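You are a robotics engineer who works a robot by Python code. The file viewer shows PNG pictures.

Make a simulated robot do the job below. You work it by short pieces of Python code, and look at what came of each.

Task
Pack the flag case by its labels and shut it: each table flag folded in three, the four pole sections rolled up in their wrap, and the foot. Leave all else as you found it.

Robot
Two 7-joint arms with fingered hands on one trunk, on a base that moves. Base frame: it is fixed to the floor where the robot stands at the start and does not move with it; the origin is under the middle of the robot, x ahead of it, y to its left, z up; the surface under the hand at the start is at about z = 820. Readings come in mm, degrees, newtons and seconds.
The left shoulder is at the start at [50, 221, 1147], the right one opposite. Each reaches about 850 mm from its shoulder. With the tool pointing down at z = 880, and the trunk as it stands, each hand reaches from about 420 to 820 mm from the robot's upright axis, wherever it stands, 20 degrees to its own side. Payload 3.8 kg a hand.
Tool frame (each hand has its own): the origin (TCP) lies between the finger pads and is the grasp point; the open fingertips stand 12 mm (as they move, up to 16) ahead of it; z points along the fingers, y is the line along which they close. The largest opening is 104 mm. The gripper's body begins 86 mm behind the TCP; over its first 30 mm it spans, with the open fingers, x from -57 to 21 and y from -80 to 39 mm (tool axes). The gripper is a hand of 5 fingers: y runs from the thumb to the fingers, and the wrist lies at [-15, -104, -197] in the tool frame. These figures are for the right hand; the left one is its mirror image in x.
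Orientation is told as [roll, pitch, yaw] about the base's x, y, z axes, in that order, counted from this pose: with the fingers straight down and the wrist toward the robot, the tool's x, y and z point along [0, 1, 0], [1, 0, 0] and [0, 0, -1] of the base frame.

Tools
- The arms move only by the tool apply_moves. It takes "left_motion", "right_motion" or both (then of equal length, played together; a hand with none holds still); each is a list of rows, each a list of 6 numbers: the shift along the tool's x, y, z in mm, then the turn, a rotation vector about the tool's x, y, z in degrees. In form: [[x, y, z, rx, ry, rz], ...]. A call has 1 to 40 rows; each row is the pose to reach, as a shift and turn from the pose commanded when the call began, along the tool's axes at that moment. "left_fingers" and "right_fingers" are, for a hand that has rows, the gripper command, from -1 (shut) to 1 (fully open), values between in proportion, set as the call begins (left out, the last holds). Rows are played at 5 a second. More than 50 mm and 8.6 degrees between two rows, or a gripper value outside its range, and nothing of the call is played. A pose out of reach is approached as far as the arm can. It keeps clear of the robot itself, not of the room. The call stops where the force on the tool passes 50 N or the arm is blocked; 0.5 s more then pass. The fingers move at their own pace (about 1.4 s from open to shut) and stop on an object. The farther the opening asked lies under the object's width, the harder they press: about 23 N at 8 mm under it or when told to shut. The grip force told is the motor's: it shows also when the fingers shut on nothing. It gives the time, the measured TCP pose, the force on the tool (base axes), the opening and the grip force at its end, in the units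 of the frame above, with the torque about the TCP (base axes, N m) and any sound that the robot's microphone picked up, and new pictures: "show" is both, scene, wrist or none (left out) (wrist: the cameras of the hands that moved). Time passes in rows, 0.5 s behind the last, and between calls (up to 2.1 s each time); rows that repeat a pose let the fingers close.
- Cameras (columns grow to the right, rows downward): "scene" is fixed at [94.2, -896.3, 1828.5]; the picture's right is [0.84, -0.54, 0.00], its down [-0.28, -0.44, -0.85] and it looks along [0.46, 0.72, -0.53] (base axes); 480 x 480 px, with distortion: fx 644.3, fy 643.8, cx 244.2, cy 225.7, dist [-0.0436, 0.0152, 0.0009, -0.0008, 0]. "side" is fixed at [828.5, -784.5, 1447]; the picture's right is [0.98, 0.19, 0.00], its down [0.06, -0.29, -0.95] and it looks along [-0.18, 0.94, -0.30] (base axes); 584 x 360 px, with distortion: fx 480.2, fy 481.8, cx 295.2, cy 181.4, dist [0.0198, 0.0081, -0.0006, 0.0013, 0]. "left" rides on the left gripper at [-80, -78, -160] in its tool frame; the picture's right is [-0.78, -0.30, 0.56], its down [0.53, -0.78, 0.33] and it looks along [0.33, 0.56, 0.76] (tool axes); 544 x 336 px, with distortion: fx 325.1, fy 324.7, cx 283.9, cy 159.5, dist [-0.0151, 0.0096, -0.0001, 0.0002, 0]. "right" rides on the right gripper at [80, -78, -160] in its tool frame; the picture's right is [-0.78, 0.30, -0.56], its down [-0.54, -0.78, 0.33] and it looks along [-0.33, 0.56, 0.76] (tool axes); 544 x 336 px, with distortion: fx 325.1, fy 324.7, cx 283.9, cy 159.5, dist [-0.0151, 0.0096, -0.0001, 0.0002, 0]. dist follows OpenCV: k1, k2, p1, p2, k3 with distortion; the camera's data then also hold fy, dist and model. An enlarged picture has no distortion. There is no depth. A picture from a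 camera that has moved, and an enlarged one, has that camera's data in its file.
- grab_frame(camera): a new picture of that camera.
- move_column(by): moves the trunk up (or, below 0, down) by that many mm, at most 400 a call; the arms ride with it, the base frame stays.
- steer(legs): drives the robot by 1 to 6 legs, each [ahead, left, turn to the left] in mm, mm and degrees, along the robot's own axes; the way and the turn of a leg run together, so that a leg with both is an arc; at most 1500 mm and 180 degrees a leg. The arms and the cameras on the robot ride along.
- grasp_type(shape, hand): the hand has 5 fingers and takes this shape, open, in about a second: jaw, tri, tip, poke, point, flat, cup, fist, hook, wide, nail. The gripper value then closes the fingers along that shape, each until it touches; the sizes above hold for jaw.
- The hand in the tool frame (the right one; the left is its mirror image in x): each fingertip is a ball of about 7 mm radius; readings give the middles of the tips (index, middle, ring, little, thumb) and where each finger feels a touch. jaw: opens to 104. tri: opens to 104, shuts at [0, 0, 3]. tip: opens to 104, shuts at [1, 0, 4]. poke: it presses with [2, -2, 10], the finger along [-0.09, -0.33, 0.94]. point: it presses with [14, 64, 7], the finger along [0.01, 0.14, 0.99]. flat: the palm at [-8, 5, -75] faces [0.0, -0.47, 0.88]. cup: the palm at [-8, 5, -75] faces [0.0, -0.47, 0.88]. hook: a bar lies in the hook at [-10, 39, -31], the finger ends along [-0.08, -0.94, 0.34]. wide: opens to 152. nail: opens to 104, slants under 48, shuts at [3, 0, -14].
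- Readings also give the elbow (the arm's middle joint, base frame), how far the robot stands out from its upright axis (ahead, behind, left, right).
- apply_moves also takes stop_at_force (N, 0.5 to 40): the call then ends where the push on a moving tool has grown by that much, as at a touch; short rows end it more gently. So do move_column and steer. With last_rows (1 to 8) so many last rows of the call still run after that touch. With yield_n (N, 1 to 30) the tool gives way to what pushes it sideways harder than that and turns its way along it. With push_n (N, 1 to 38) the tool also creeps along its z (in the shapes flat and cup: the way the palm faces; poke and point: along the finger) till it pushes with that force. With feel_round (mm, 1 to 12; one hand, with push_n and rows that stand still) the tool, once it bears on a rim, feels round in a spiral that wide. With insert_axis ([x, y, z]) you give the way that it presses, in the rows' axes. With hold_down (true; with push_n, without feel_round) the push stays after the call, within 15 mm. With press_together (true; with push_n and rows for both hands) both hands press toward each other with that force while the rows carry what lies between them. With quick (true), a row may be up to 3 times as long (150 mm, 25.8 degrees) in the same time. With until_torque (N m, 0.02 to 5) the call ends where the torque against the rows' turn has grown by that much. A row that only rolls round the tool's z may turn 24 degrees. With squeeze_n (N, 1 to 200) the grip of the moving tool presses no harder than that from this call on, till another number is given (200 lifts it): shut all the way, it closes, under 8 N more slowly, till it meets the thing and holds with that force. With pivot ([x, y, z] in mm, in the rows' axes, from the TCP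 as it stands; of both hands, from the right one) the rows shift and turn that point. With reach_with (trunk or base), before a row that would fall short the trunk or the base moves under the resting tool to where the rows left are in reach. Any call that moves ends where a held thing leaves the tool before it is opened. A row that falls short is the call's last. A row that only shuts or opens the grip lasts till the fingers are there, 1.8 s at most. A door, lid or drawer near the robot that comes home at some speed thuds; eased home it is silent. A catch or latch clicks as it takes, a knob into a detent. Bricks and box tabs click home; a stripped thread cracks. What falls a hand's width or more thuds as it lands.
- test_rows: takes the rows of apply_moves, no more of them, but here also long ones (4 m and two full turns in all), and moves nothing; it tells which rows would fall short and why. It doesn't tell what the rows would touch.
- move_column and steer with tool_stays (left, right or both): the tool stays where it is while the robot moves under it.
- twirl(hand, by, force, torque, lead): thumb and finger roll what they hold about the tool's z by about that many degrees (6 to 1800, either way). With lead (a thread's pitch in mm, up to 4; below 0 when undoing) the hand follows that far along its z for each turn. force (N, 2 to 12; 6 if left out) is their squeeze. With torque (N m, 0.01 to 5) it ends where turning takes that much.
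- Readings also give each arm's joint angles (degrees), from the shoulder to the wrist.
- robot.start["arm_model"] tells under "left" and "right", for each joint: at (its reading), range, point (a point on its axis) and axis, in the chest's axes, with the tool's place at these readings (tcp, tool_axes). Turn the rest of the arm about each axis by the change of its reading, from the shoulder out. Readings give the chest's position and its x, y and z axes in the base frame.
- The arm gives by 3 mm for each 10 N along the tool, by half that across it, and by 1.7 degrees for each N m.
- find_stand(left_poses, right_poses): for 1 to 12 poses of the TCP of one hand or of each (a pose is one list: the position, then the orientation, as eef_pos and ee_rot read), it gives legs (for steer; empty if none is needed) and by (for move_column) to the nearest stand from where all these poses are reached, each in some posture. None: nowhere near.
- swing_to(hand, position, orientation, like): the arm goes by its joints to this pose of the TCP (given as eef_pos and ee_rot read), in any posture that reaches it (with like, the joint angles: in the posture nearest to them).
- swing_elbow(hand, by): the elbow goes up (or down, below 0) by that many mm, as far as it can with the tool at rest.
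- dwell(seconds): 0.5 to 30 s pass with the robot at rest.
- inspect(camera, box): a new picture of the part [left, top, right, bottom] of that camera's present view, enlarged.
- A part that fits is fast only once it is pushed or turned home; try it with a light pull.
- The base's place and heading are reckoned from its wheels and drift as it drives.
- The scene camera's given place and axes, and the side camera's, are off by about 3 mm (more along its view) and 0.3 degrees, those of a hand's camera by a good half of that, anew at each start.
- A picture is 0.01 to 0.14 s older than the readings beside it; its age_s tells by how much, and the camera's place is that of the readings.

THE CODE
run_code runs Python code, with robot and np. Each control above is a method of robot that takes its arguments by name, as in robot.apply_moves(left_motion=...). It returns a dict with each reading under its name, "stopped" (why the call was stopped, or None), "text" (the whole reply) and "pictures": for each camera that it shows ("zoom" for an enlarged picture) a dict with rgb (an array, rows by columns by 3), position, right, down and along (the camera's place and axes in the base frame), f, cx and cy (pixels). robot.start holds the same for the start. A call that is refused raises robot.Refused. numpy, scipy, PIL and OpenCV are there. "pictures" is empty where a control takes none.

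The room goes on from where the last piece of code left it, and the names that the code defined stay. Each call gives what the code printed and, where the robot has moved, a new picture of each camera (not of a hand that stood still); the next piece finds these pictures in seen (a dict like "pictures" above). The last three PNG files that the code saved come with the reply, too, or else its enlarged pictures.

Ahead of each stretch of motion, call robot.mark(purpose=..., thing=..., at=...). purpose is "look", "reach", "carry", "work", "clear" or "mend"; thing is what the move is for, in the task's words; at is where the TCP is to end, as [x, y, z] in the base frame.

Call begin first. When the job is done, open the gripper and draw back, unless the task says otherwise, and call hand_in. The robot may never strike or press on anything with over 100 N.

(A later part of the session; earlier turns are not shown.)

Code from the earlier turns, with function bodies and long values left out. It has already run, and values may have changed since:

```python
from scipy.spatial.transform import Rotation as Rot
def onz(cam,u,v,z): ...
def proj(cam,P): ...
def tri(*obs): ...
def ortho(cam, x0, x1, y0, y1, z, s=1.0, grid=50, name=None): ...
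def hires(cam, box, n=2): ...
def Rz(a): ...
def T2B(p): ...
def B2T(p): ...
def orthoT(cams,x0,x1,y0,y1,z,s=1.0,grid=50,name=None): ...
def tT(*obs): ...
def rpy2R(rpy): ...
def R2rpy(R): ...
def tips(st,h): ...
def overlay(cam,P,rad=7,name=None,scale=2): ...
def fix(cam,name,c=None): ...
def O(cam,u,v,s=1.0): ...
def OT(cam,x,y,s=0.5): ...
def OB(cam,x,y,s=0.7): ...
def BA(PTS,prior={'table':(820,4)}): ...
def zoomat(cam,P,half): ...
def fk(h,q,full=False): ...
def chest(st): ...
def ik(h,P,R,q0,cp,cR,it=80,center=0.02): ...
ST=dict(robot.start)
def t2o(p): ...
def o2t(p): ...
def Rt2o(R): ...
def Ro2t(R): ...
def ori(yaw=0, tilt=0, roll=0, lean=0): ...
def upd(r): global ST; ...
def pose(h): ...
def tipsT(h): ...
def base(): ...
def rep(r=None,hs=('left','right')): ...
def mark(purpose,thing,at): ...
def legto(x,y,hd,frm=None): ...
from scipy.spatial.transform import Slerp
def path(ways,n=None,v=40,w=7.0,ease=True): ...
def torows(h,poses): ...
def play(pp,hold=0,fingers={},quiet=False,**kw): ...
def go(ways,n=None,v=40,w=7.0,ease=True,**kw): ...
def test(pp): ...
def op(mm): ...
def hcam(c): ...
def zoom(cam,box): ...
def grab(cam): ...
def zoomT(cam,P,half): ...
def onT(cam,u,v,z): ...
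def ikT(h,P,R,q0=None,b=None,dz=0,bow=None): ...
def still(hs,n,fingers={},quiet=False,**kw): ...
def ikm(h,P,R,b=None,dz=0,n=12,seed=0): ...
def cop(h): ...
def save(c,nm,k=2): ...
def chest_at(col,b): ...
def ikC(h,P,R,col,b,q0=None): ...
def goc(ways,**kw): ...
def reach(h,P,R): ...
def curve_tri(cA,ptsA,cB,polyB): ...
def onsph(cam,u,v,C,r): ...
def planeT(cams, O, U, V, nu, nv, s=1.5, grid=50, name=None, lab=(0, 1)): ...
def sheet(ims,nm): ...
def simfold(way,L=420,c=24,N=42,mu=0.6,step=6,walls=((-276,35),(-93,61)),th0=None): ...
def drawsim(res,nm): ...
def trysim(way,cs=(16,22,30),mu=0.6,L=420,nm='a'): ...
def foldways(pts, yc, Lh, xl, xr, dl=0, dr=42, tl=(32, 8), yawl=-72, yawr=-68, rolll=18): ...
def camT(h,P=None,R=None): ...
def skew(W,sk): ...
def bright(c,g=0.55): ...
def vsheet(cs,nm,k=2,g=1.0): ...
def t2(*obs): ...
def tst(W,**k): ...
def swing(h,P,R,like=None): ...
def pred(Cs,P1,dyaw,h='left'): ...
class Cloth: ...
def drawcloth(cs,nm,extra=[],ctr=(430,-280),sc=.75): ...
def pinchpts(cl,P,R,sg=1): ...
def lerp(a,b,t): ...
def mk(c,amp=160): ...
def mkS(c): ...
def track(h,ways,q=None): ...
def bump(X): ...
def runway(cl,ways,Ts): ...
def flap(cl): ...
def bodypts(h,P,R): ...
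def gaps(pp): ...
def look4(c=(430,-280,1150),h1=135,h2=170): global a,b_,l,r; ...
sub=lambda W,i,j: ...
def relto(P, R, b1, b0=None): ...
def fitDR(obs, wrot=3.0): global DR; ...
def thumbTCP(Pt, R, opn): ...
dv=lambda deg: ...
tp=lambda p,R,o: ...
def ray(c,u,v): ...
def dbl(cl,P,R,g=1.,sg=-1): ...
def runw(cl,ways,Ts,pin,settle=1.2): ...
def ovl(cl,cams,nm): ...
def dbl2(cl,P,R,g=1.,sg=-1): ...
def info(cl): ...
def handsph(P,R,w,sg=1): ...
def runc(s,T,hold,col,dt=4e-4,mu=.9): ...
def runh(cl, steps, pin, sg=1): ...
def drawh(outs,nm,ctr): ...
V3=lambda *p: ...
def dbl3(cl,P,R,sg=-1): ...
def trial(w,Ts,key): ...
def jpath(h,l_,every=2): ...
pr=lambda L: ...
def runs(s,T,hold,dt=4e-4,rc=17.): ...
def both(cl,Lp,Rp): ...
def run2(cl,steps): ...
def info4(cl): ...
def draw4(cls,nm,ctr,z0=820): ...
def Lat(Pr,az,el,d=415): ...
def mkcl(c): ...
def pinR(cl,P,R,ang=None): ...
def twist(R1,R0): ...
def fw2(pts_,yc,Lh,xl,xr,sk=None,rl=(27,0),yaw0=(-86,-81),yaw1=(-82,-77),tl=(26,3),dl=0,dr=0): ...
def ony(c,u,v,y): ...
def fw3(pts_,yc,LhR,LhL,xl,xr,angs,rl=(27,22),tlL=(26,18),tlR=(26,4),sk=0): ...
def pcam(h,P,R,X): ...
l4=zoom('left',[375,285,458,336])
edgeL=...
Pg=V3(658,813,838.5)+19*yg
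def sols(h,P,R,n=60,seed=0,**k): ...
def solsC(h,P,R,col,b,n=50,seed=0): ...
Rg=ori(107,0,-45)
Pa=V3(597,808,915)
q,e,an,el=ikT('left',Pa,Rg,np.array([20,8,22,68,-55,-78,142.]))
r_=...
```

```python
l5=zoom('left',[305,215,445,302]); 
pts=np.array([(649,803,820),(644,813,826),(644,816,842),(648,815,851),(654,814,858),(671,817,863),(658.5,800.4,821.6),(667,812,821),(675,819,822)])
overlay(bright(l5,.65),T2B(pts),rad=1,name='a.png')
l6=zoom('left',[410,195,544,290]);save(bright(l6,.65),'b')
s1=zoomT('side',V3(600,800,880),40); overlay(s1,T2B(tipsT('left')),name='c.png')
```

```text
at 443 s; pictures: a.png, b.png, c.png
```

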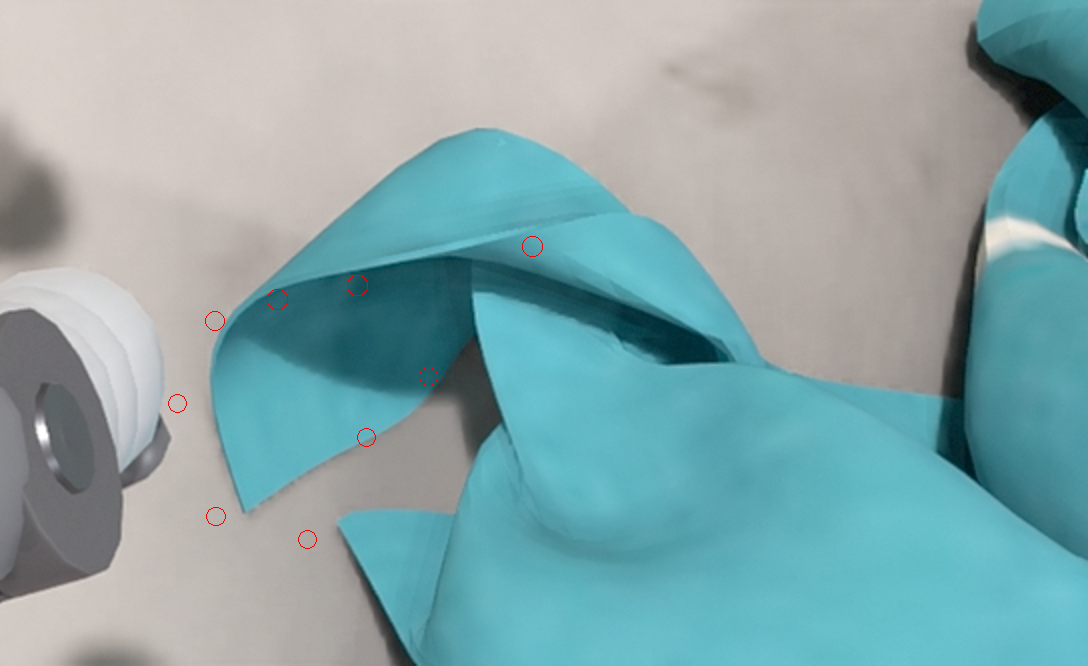

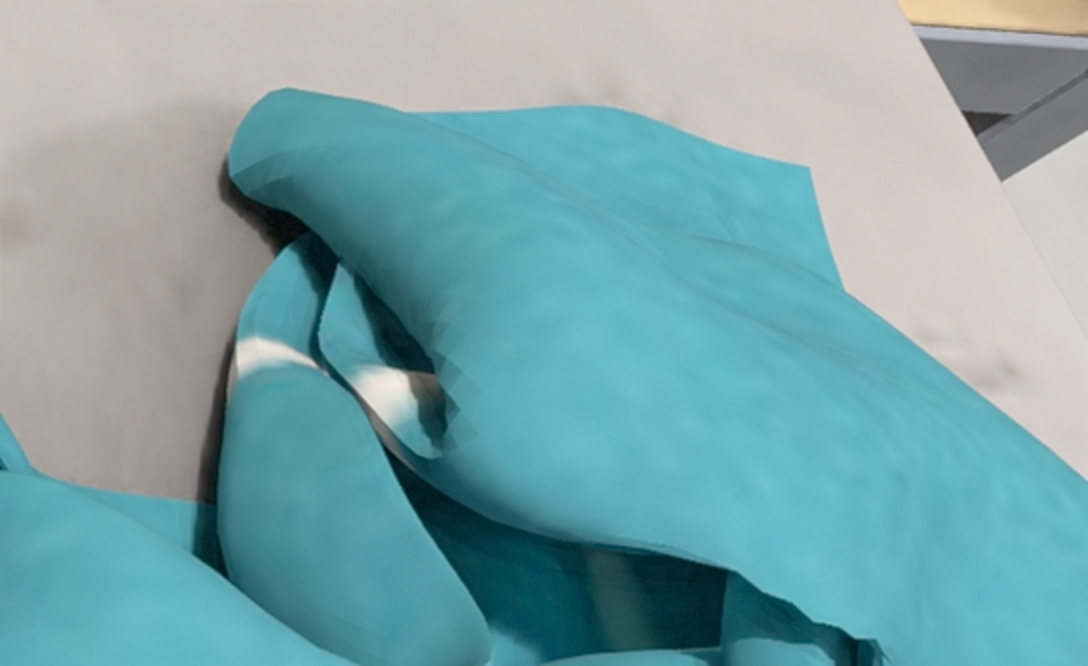

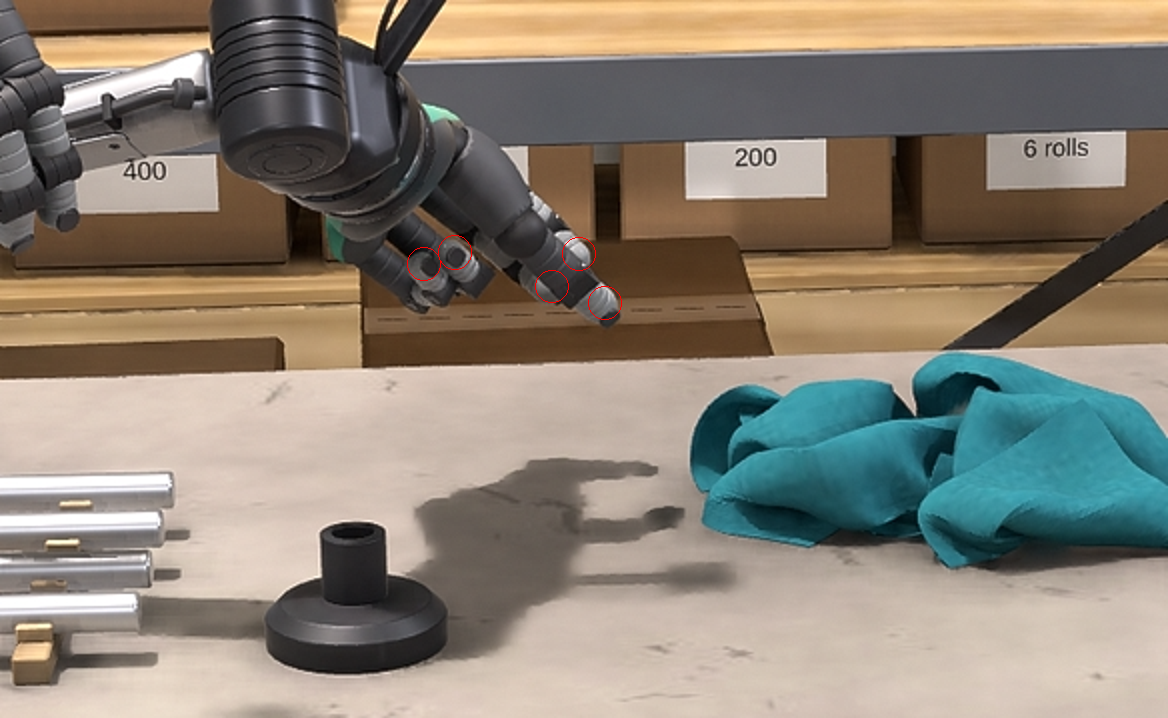

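```python
print('D',t2((l5,244,512),(l4,912,348)),onT(l5,122,256,821).round(1),'I',onT(l5,169,262,822).round(1))
for p,e in curve_tri(l5,[(228,460),(214,400),(214,355),(235,313),(280,287),(350,270),(440,252),(540,228)],l4,edgeL): print('Cedge',p,round(e,1))
for p,e in curve_tri(l5,[(473,293),(483,350),(503,420)],l4,[(392,440),(420,390),(445,290),(462,190)]): print('flap',p,round(e,1))
for uv in [(310,470),(390,428),(435,385),(472,340)]: print('T',onT(l5,uv[0]/2,uv[1]/2,821.5).round())
print('K',onT(l6,808/2,166/2,821).round(),onT(l6,200,56,821).round(),onT(l6,422,145,821).round())
```

```text
D (array([656.6, 806.8, 805.9]), [1.2, 1.2]) [652.  803.2 821. ] I [662.1 802.  822. ]
Cedge [658. 816. 800.] 0.0
Cedge [655. 821. 806.] 0.0
Cedge [651. 821. 820.] 0.0
Cedge [647. 818. 839.] 0.0
Cedge [645. 812. 861.] 0.0
Cedge [648. 810. 871.] 0.0
Cedge [656. 811. 874.] 0.0
Cedge [667. 814. 874.] 0.0
flap [677. 824. 835.] 0.0
flap [679. 819. 830.] 0.0
flap [681. 812. 827.] 0.0
T [660. 808. 822.]
T [670. 813. 822.]
T [676. 818. 822.]
T [681. 824. 822.]
K [855. 877. 821.] [789. 881. 821.] [850. 856. 821.]
at 443 s; pictures: none, as the robot has not moved
```

```python
yg=Rg[:,1];zg=Rg[:,2];fw=V3(np.cos(np.radians(22)),np.sin(np.radians(22)),0)
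Pg=V3(662,813.5,835.4)+20*yg-3.3*zg;print(Pg)
r_=goc({'left':[(Pg-42*fw+[0,0,22],Rg),(Pg-24*fw+[0,0,2.5],Rg),(Pg,Rg)]},v=16,fingers={'left':op(26)},hold=1)
print(tipsT('left').round(1),o2t(ST['left_elbow']))
l=zoom('left',[235,150,395,290]);save(bright(l,.65),'c')
a=zoomT('scene',V3(662,815,845),20); save(bright(a,.7),'a')
b_=zoomT('side',V3(662,815,845),22); save(bright(b_,.7),'b')
```

```text
[653.9 831.9 837.7]
  | left_touch: [-, [13.1, 17.4, 12.1], -, -, -]
  | left joints allow a turn about the tool's z of: [180.0, -200.0]
left P [654.4 830.9 836.8] rpy [-45.2   0.  107.2] F [0.3, -0.2, 0.6] w 25.4 g 0.0 q [21, 14, 12, 67, -47, -83, 146]
base [-56.5 626.5 -35.5] chest [ -71.9  640.2 1264.8] bow 2.3 t 444.8
[[657.  853.4 840.3]
 [644.5 849.2 827.6]
 [602.6 807.8 857.8]
 [589.5 802.2 854.8]
 [662.5 810.6 834.8]] [ 230.8  787.8 1006.7]
at 445 s; pictures: scene, left, side, c.png, a.png, b.png
```

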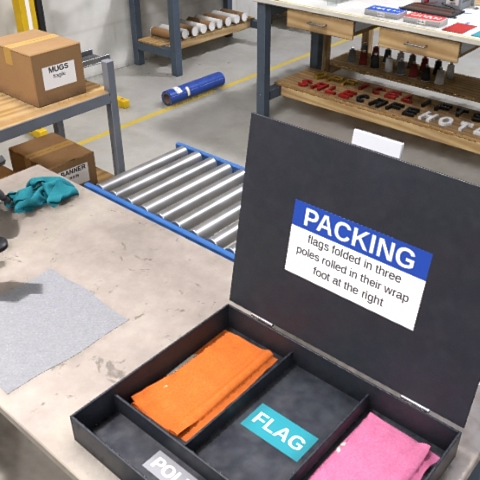

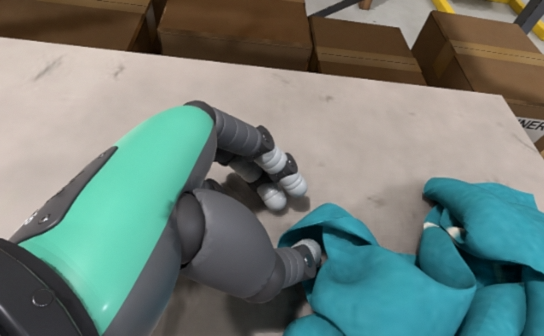

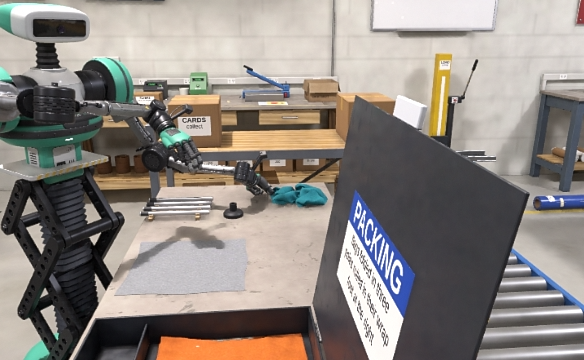

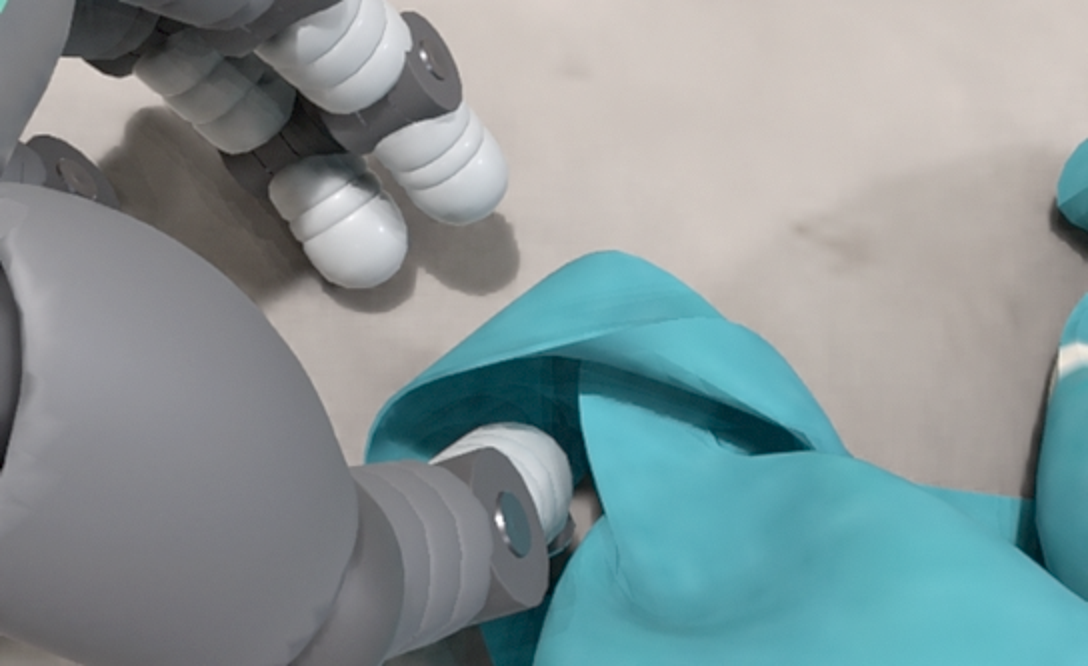

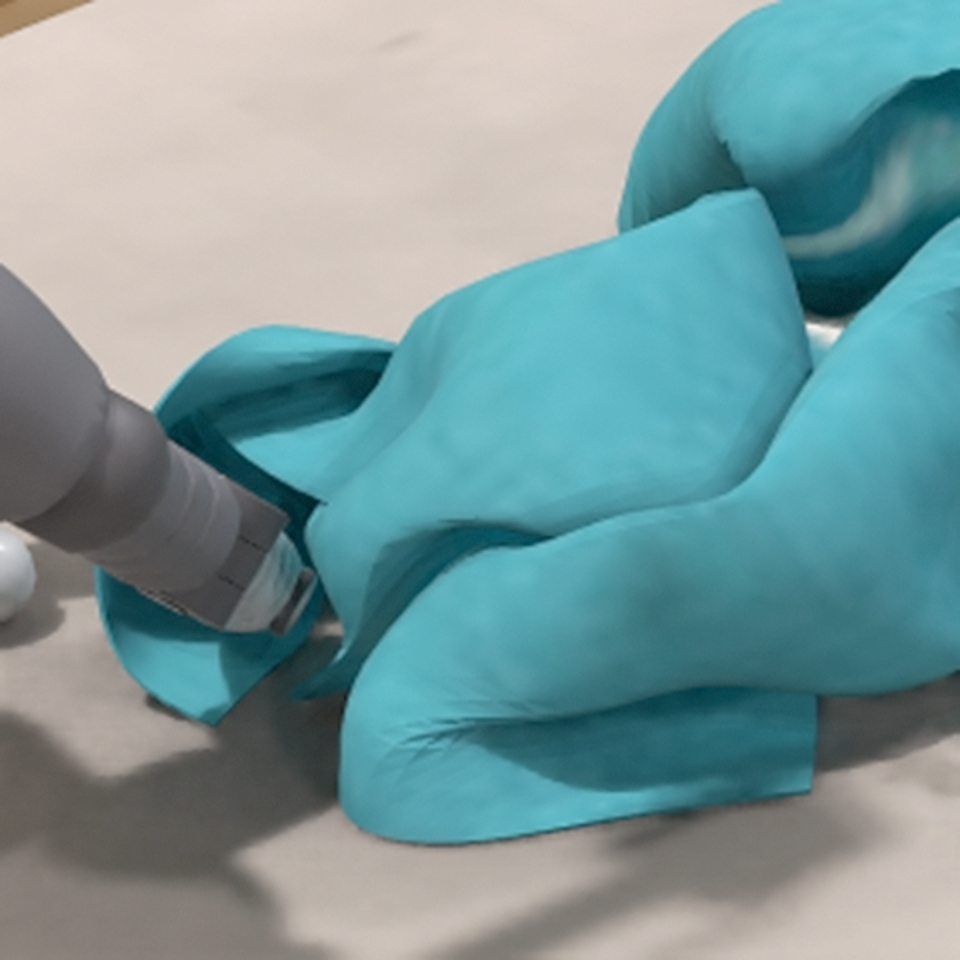

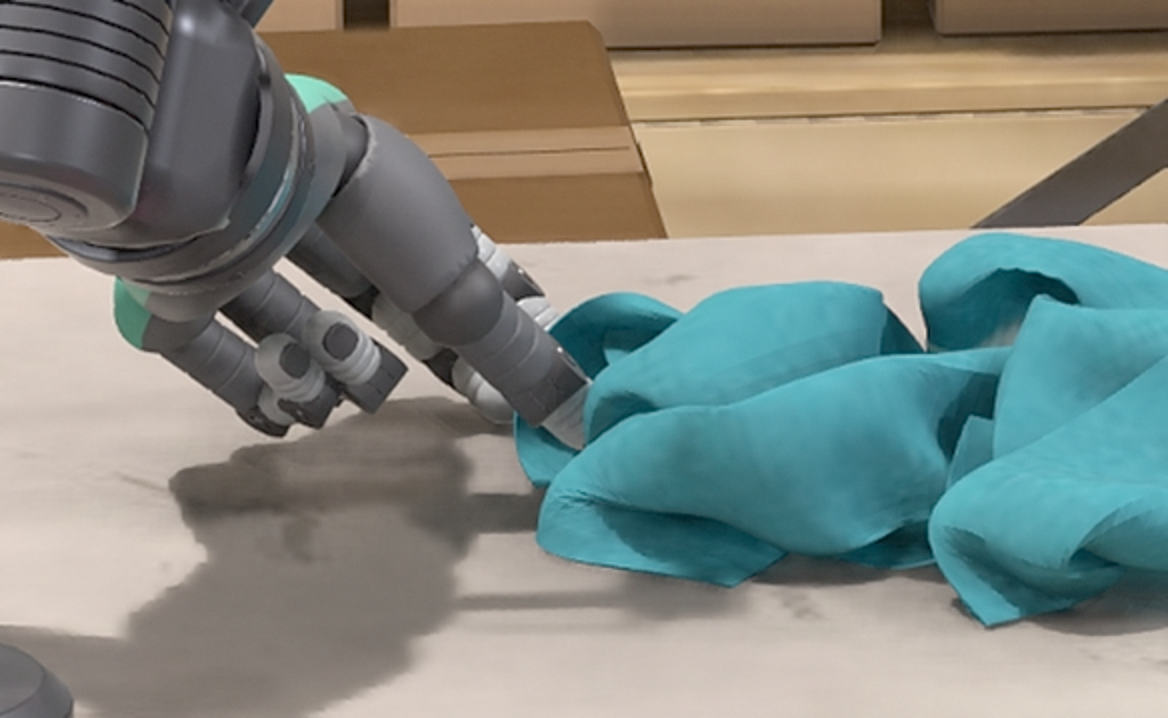

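```python
P1=Pg+4.5*fw+[0,0,1.2]
r_=go({'left':[(P1,Rg)]},n=3,ease=False,hold=3,fingers={'left':-1},squeeze_n=12)
print(tipsT('left').round(1))
l=zoom('left',[235,150,395,290]);save(bright(l,.65),'c')
a=zoomT('scene',V3(662,815,845),20); save(bright(a,.7),'a')
b_=zoomT('side',V3(662,815,845),22); save(bright(b_,.7),'b')
```

```text
| left_mean force: [-0.01, 0.2, 0.24]
  | right_mean force: [0.01, 0.18, -0.06]
  | left joints allow a turn about the tool's z of: [180.0, -200.0]
left P [658.2 832.9 838.8] rpy [-44.4  -0.2 107. ] F [-0.3, -0.8, 0.2] w 0.2 g 12.0 q [22, 14, 12, 66, -46, -83, 146]
base [-56.5 626.5 -35.5] chest [ -71.8  640.3 1264.8] bow 2.3 t 446.5
[[667.3 838.1 843.4]
 [655.3 835.8 829.2]
 [605.4 809.9 860.9]
 [593.2 804.5 858.2]
 [662.7 825.6 835. ]]
at 447 s; pictures: scene, left, side, c.png, a.png, b.png
```

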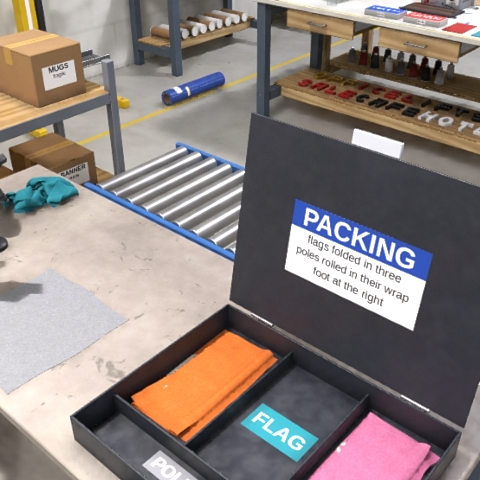

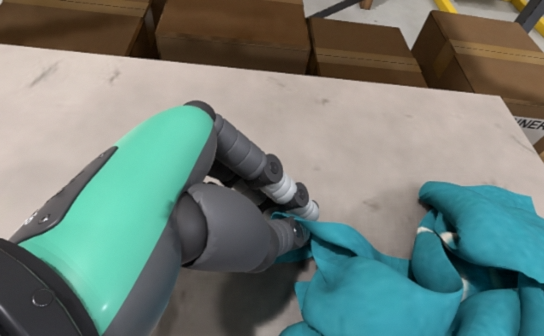

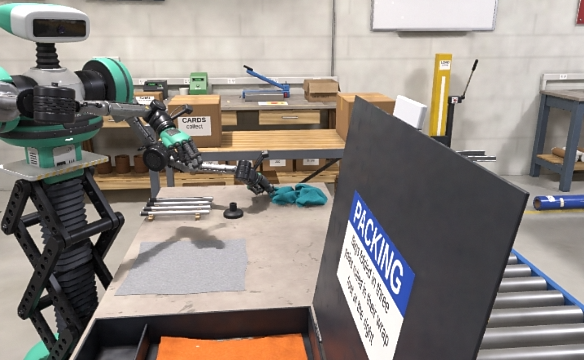

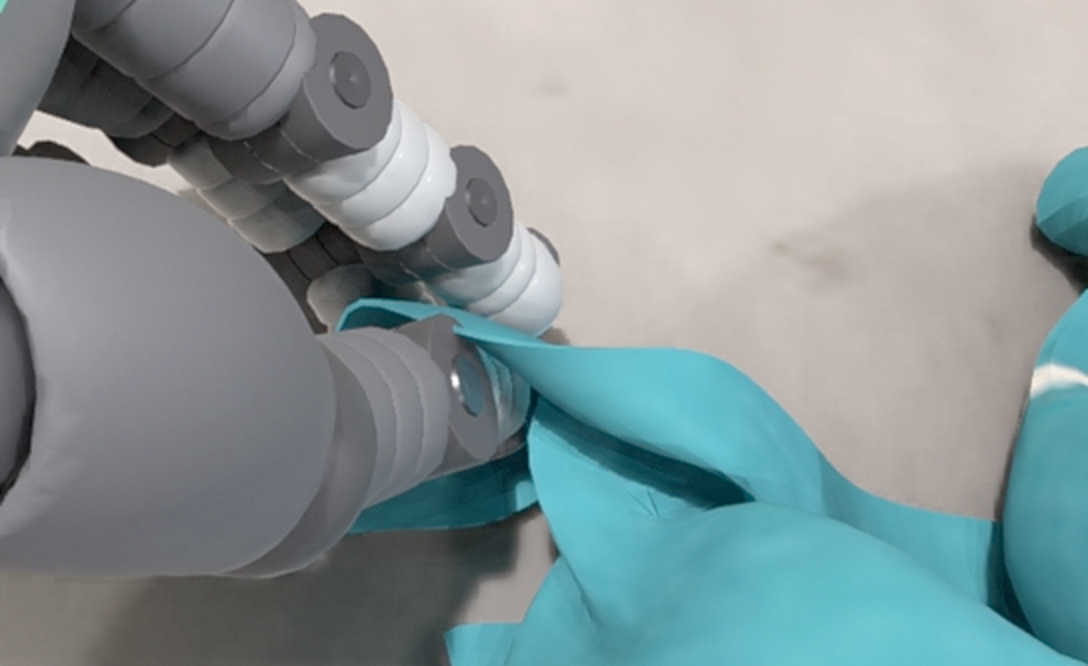

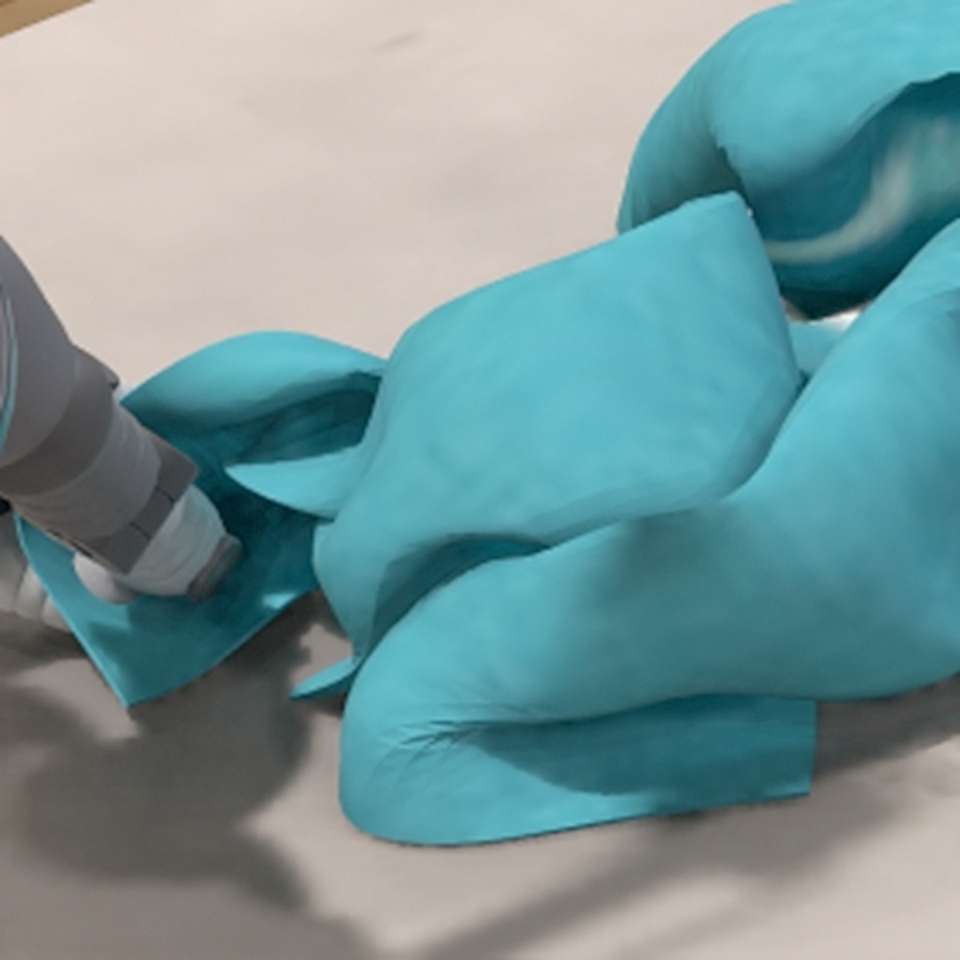

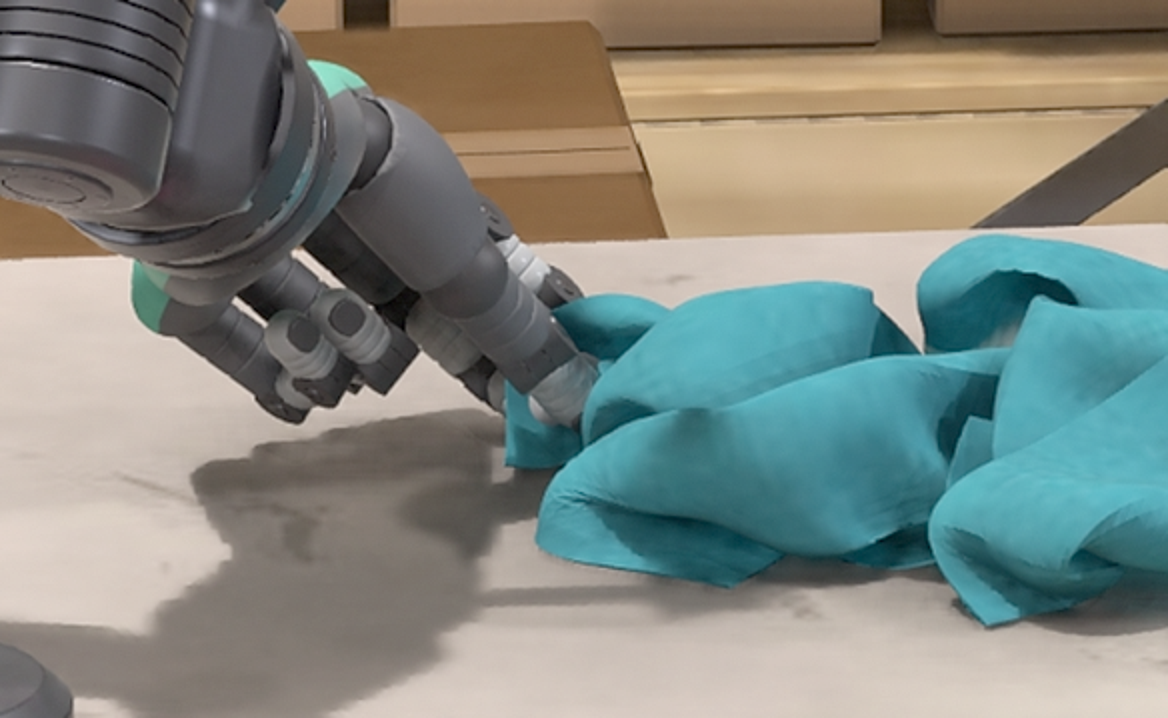

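```python
W1={'left':[(V3(648,828,900),ori(100,0,-34)),(V3(645,815,1020),ori(65,0,-5)),(V3(650,790,1180),ori(10,5,18)),(V3(640,750,1330),ori(-35,10,28)),(V3(610,650,1420),ori(-55,12,32)),(V3(545,400,1420),ori(-72,12,34))]}
print(tst(W1));pp=path(W1);print(len(pp['left']));jpath('left',pp['left'],3)
PR,RR=pose('right');print(PR)
W1['right']=[(PR+(V3(300,270,1120)-PR)*t,Slerp([0,1],Rot.from_matrix([RR,ori(-72,0,62)]))(t).as_matrix()) for t in (.06,.28,.55,.8,.95,1)]
print(tst(W1));pp=path(W1);jpath('right',pp['right'],4);print(gaps(pp))
```

```text
every row is in reach
35
   0 [26, 2, 30, 69, -62, -76, 134] 0.0 0.0 [ 220.  737. 1008.]
   3 [30, 0, 34, 86, -56, -84, 97] 0.0 0.0 [ 227.  718. 1017.]
   6 [39, -1, 39, 89, -56, -88, 66] 0.0 0.0 [ 254.  693. 1044.]
   9 [51, -4, 44, 89, -62, -88, 38] 0.0 0.0 [ 280.  663. 1085.]
   12 [53, -3, 40, 93, -60, -89, 15] 0.0 0.0 [ 288.  659. 1098.]
   15 [59, -3, 38, 94, -57, -89, -9] 0.0 0.0 [ 300.  650. 1122.]
   18 [66, -3, 37, 97, -52, -91, -32] 0.0 0.0 [ 311.  639. 1153.]
   21 [75, -5, 38, 99, -45, -95, -54] 0.0 0.0 [ 319.  627. 1197.]
   24 [89, -8, 42, 95, -44, -100, -72] 0.0 0.0 [ 315.  610. 1269.]
   27 [93, -10, 33, 89, -34, -107, -70] 0.0 0.0 [ 306.  601. 1293.]
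   30 [84, 5, 3, 86, 1, -110, -42] 0.0 0.0 [ 342.  649. 1253.]
   33 [110, 32, -62, 76, 60, -83, -5] 0.0 0.0 [ 366.  764. 1356.]
   34 [114, 31, -69, 74, 64, -79, -4] 0.0 0.0 [ 360.  761. 1371.]
[ 402.8  445.1 1055.9]
every row is in reach
   0 [90, 2, -97, 96, 35, -100, 123] 0.0 0.0 [  82.  284. 1250.]
   4 [81, 10, -89, 104, 25, -101, 121] 0.0 0.0 [  52.  251. 1209.]
   8 [65, 16, -74, 112, 10, -101, 112] 0.0 0.0 [  11.  242. 1138.]
   12 [35, 9, -49, 118, -13, -96, 88] 0.0 0.0 [ -38.  318. 1029.]
   16 [25, 7, -39, 123, -15, -89, 83] 0.0 0.0 [ -67.  345. 1004.]
   20 [22, 12, -34, 128, -9, -84, 86] 0.0 0.0 [-97. 331. 999.]
   24 [17, 17, -26, 132, -1, -77, 89] 0.0 0.0 [-131.  321.  997.]
   28 [13, 19, -19, 134, 5, -71, 90] 0.0 0.0 [-155.  321.  994.]
   32 [12, 20, -18, 134, 6, -69, 90] 0.0 0.0 [-160.  322.  994.]
   34 [11, 20, -17, 134, 6, -69, 91] 0.0 0.0 [-161.  323.  993.]
[237, 219, 213, 214, 221, 231, 244, 259, 275, 282, 288, 294, 302, 311, 320, 331, 341, 341, 342, 347, 354, 365, 378, 393, 407, 415, 417, 405, 385, 364, 342, 320, 298, 280, 273]
at 447 s; pictures: scene, side
```

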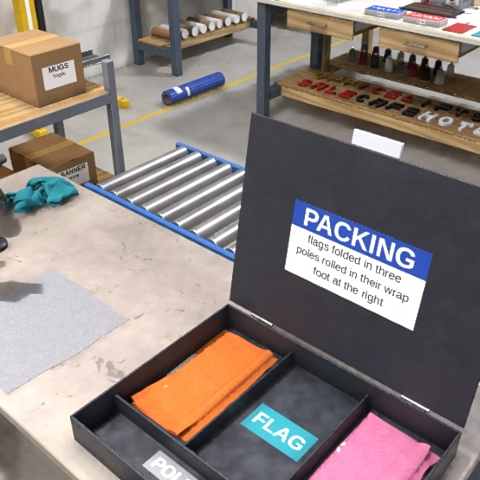

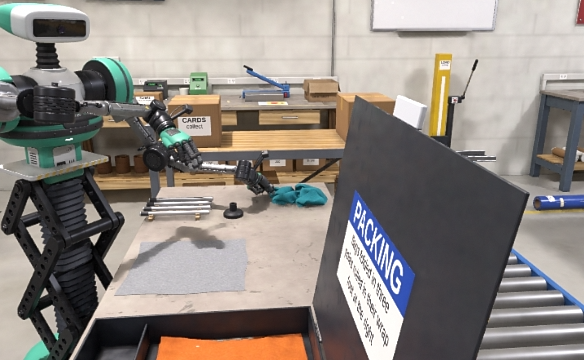

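```python
mark('carry','teal flag',(630,720,1420))
r_=goc({'left':[(V3(648,828,900),ori(100,0,-34)),(V3(645,815,1020),ori(65,0,-5)),(V3(650,795,1180),ori(10,5,18)),(V3(645,765,1330),ori(-35,10,28)),(V3(630,715,1420),ori(-52,12,32))]},v=36,w=7.5)
print(o2t(ST['left_elbow']))
look4((630,715,1160),110,150)
```

```text
| left joints allow a turn about the tool's z of: [70.0, -160.0]
left P [ 628.4  717.1 1421.4] rpy [ 31.9 -12.3 -52.2] F [0.6, 0.4, -1.4] w 0.2 g 12.1 q [83, 44, -7, 88, 33, -108, -31]
base [-56.5 626.5 -35.5] chest [ -72.1  640.4 1265.5] bow 2.3 t 452.6
[ 380.   834.5 1257.1]
at 454 s; pictures: scene, left, side, a.png, b.png, c.png
```

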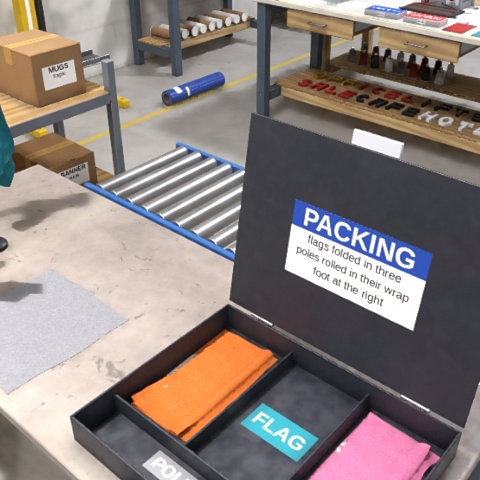

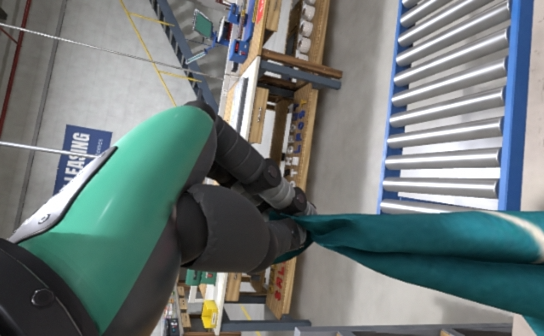

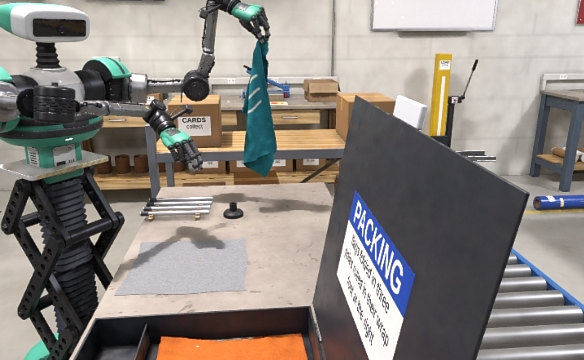

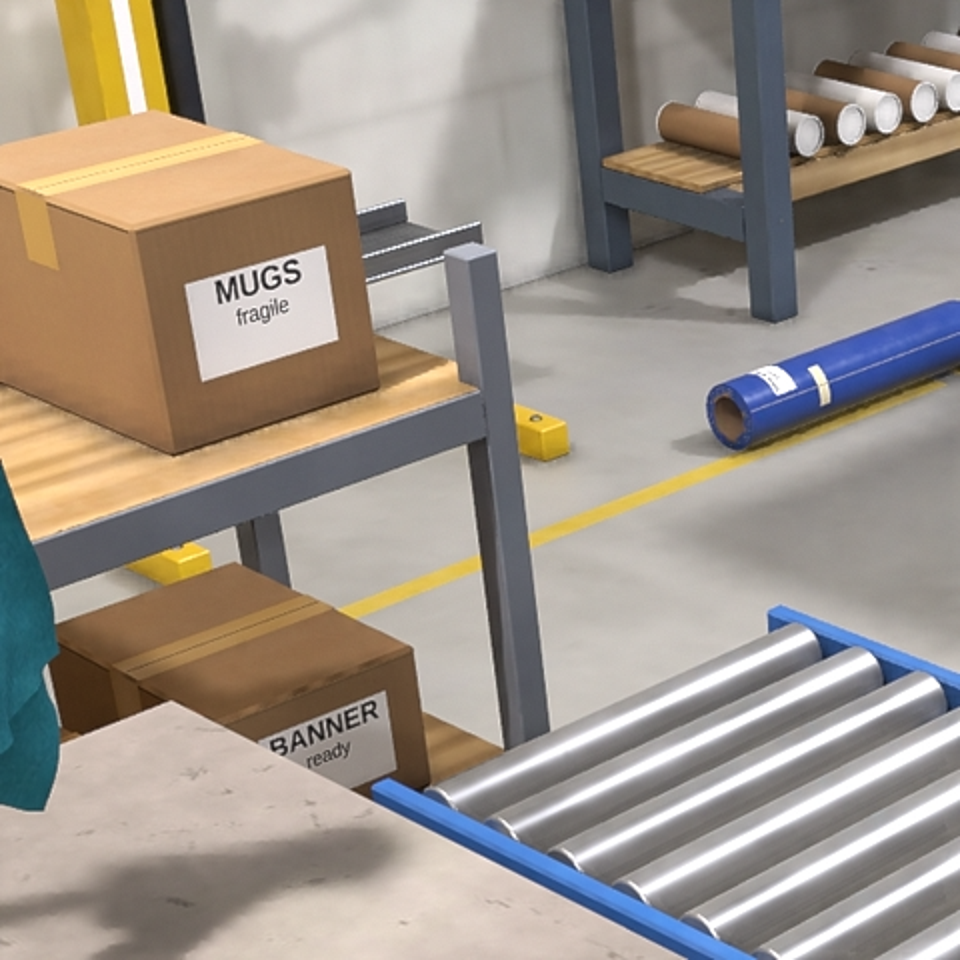

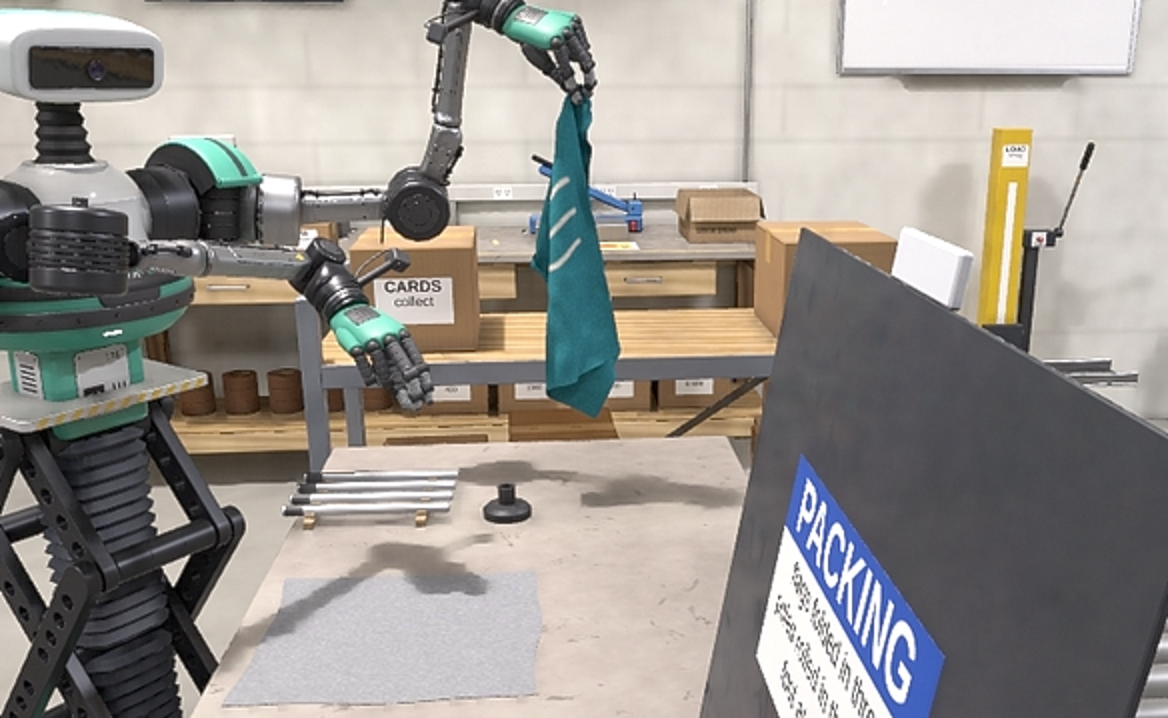

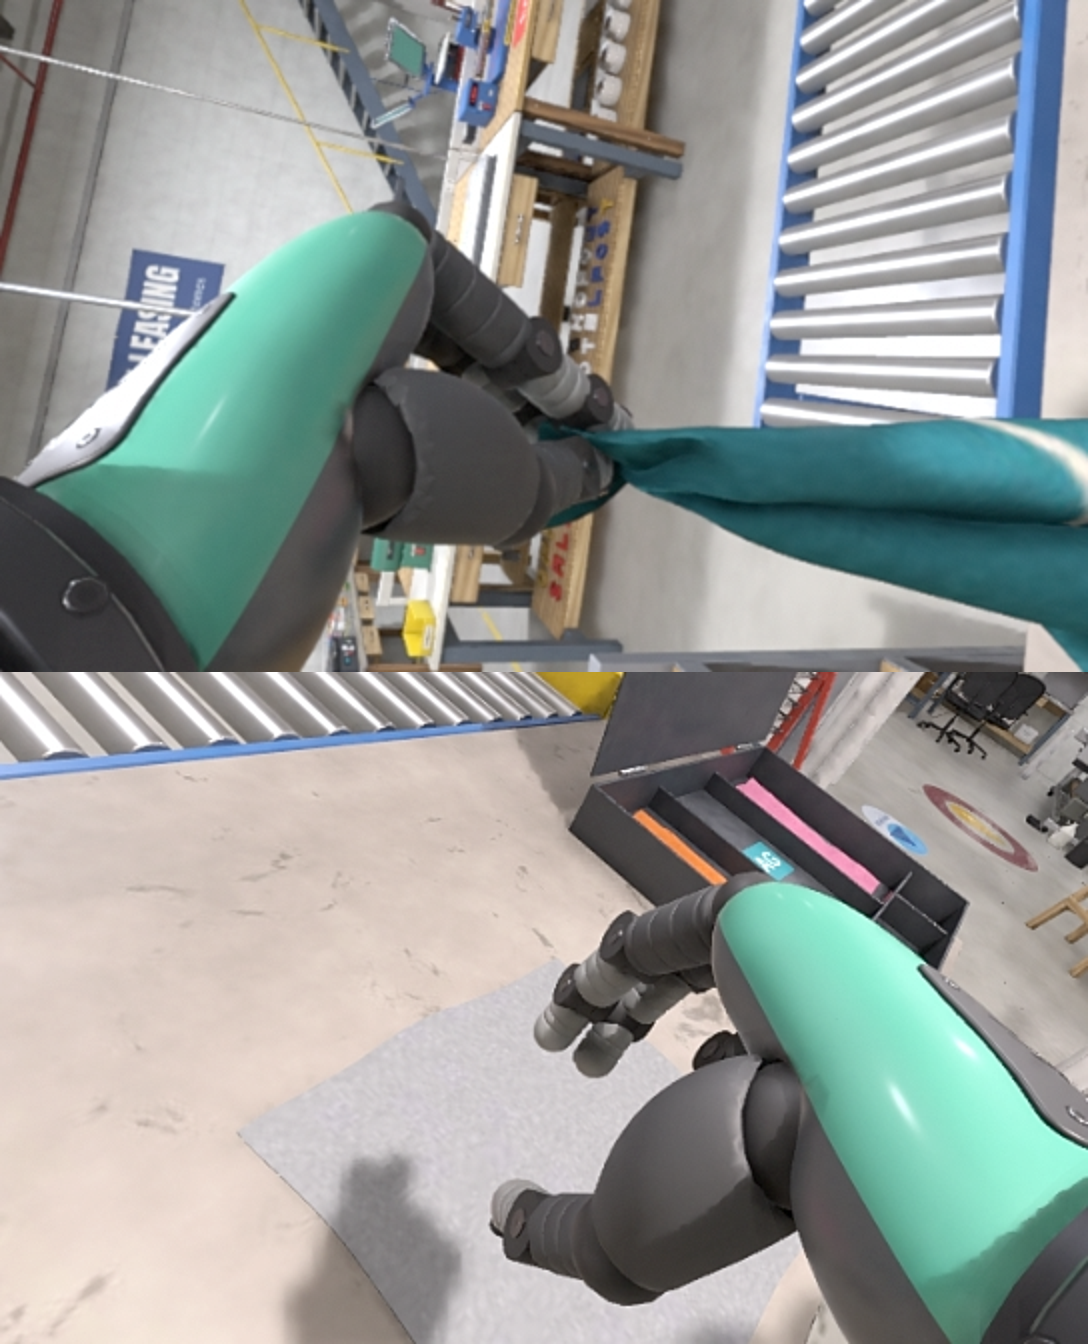

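```python
b1=zoomT('side',V3(610,715,1290),48);save(bright(b1,.6),'a')
b2=zoomT('side',V3(620,715,1060),48);save(bright(b2,.6),'b')
l=zoom('left',[250,150,544,336]);save(bright(l,.5),'c')
```

```text
at 457 s; pictures: a.png, b.png, c.png
```

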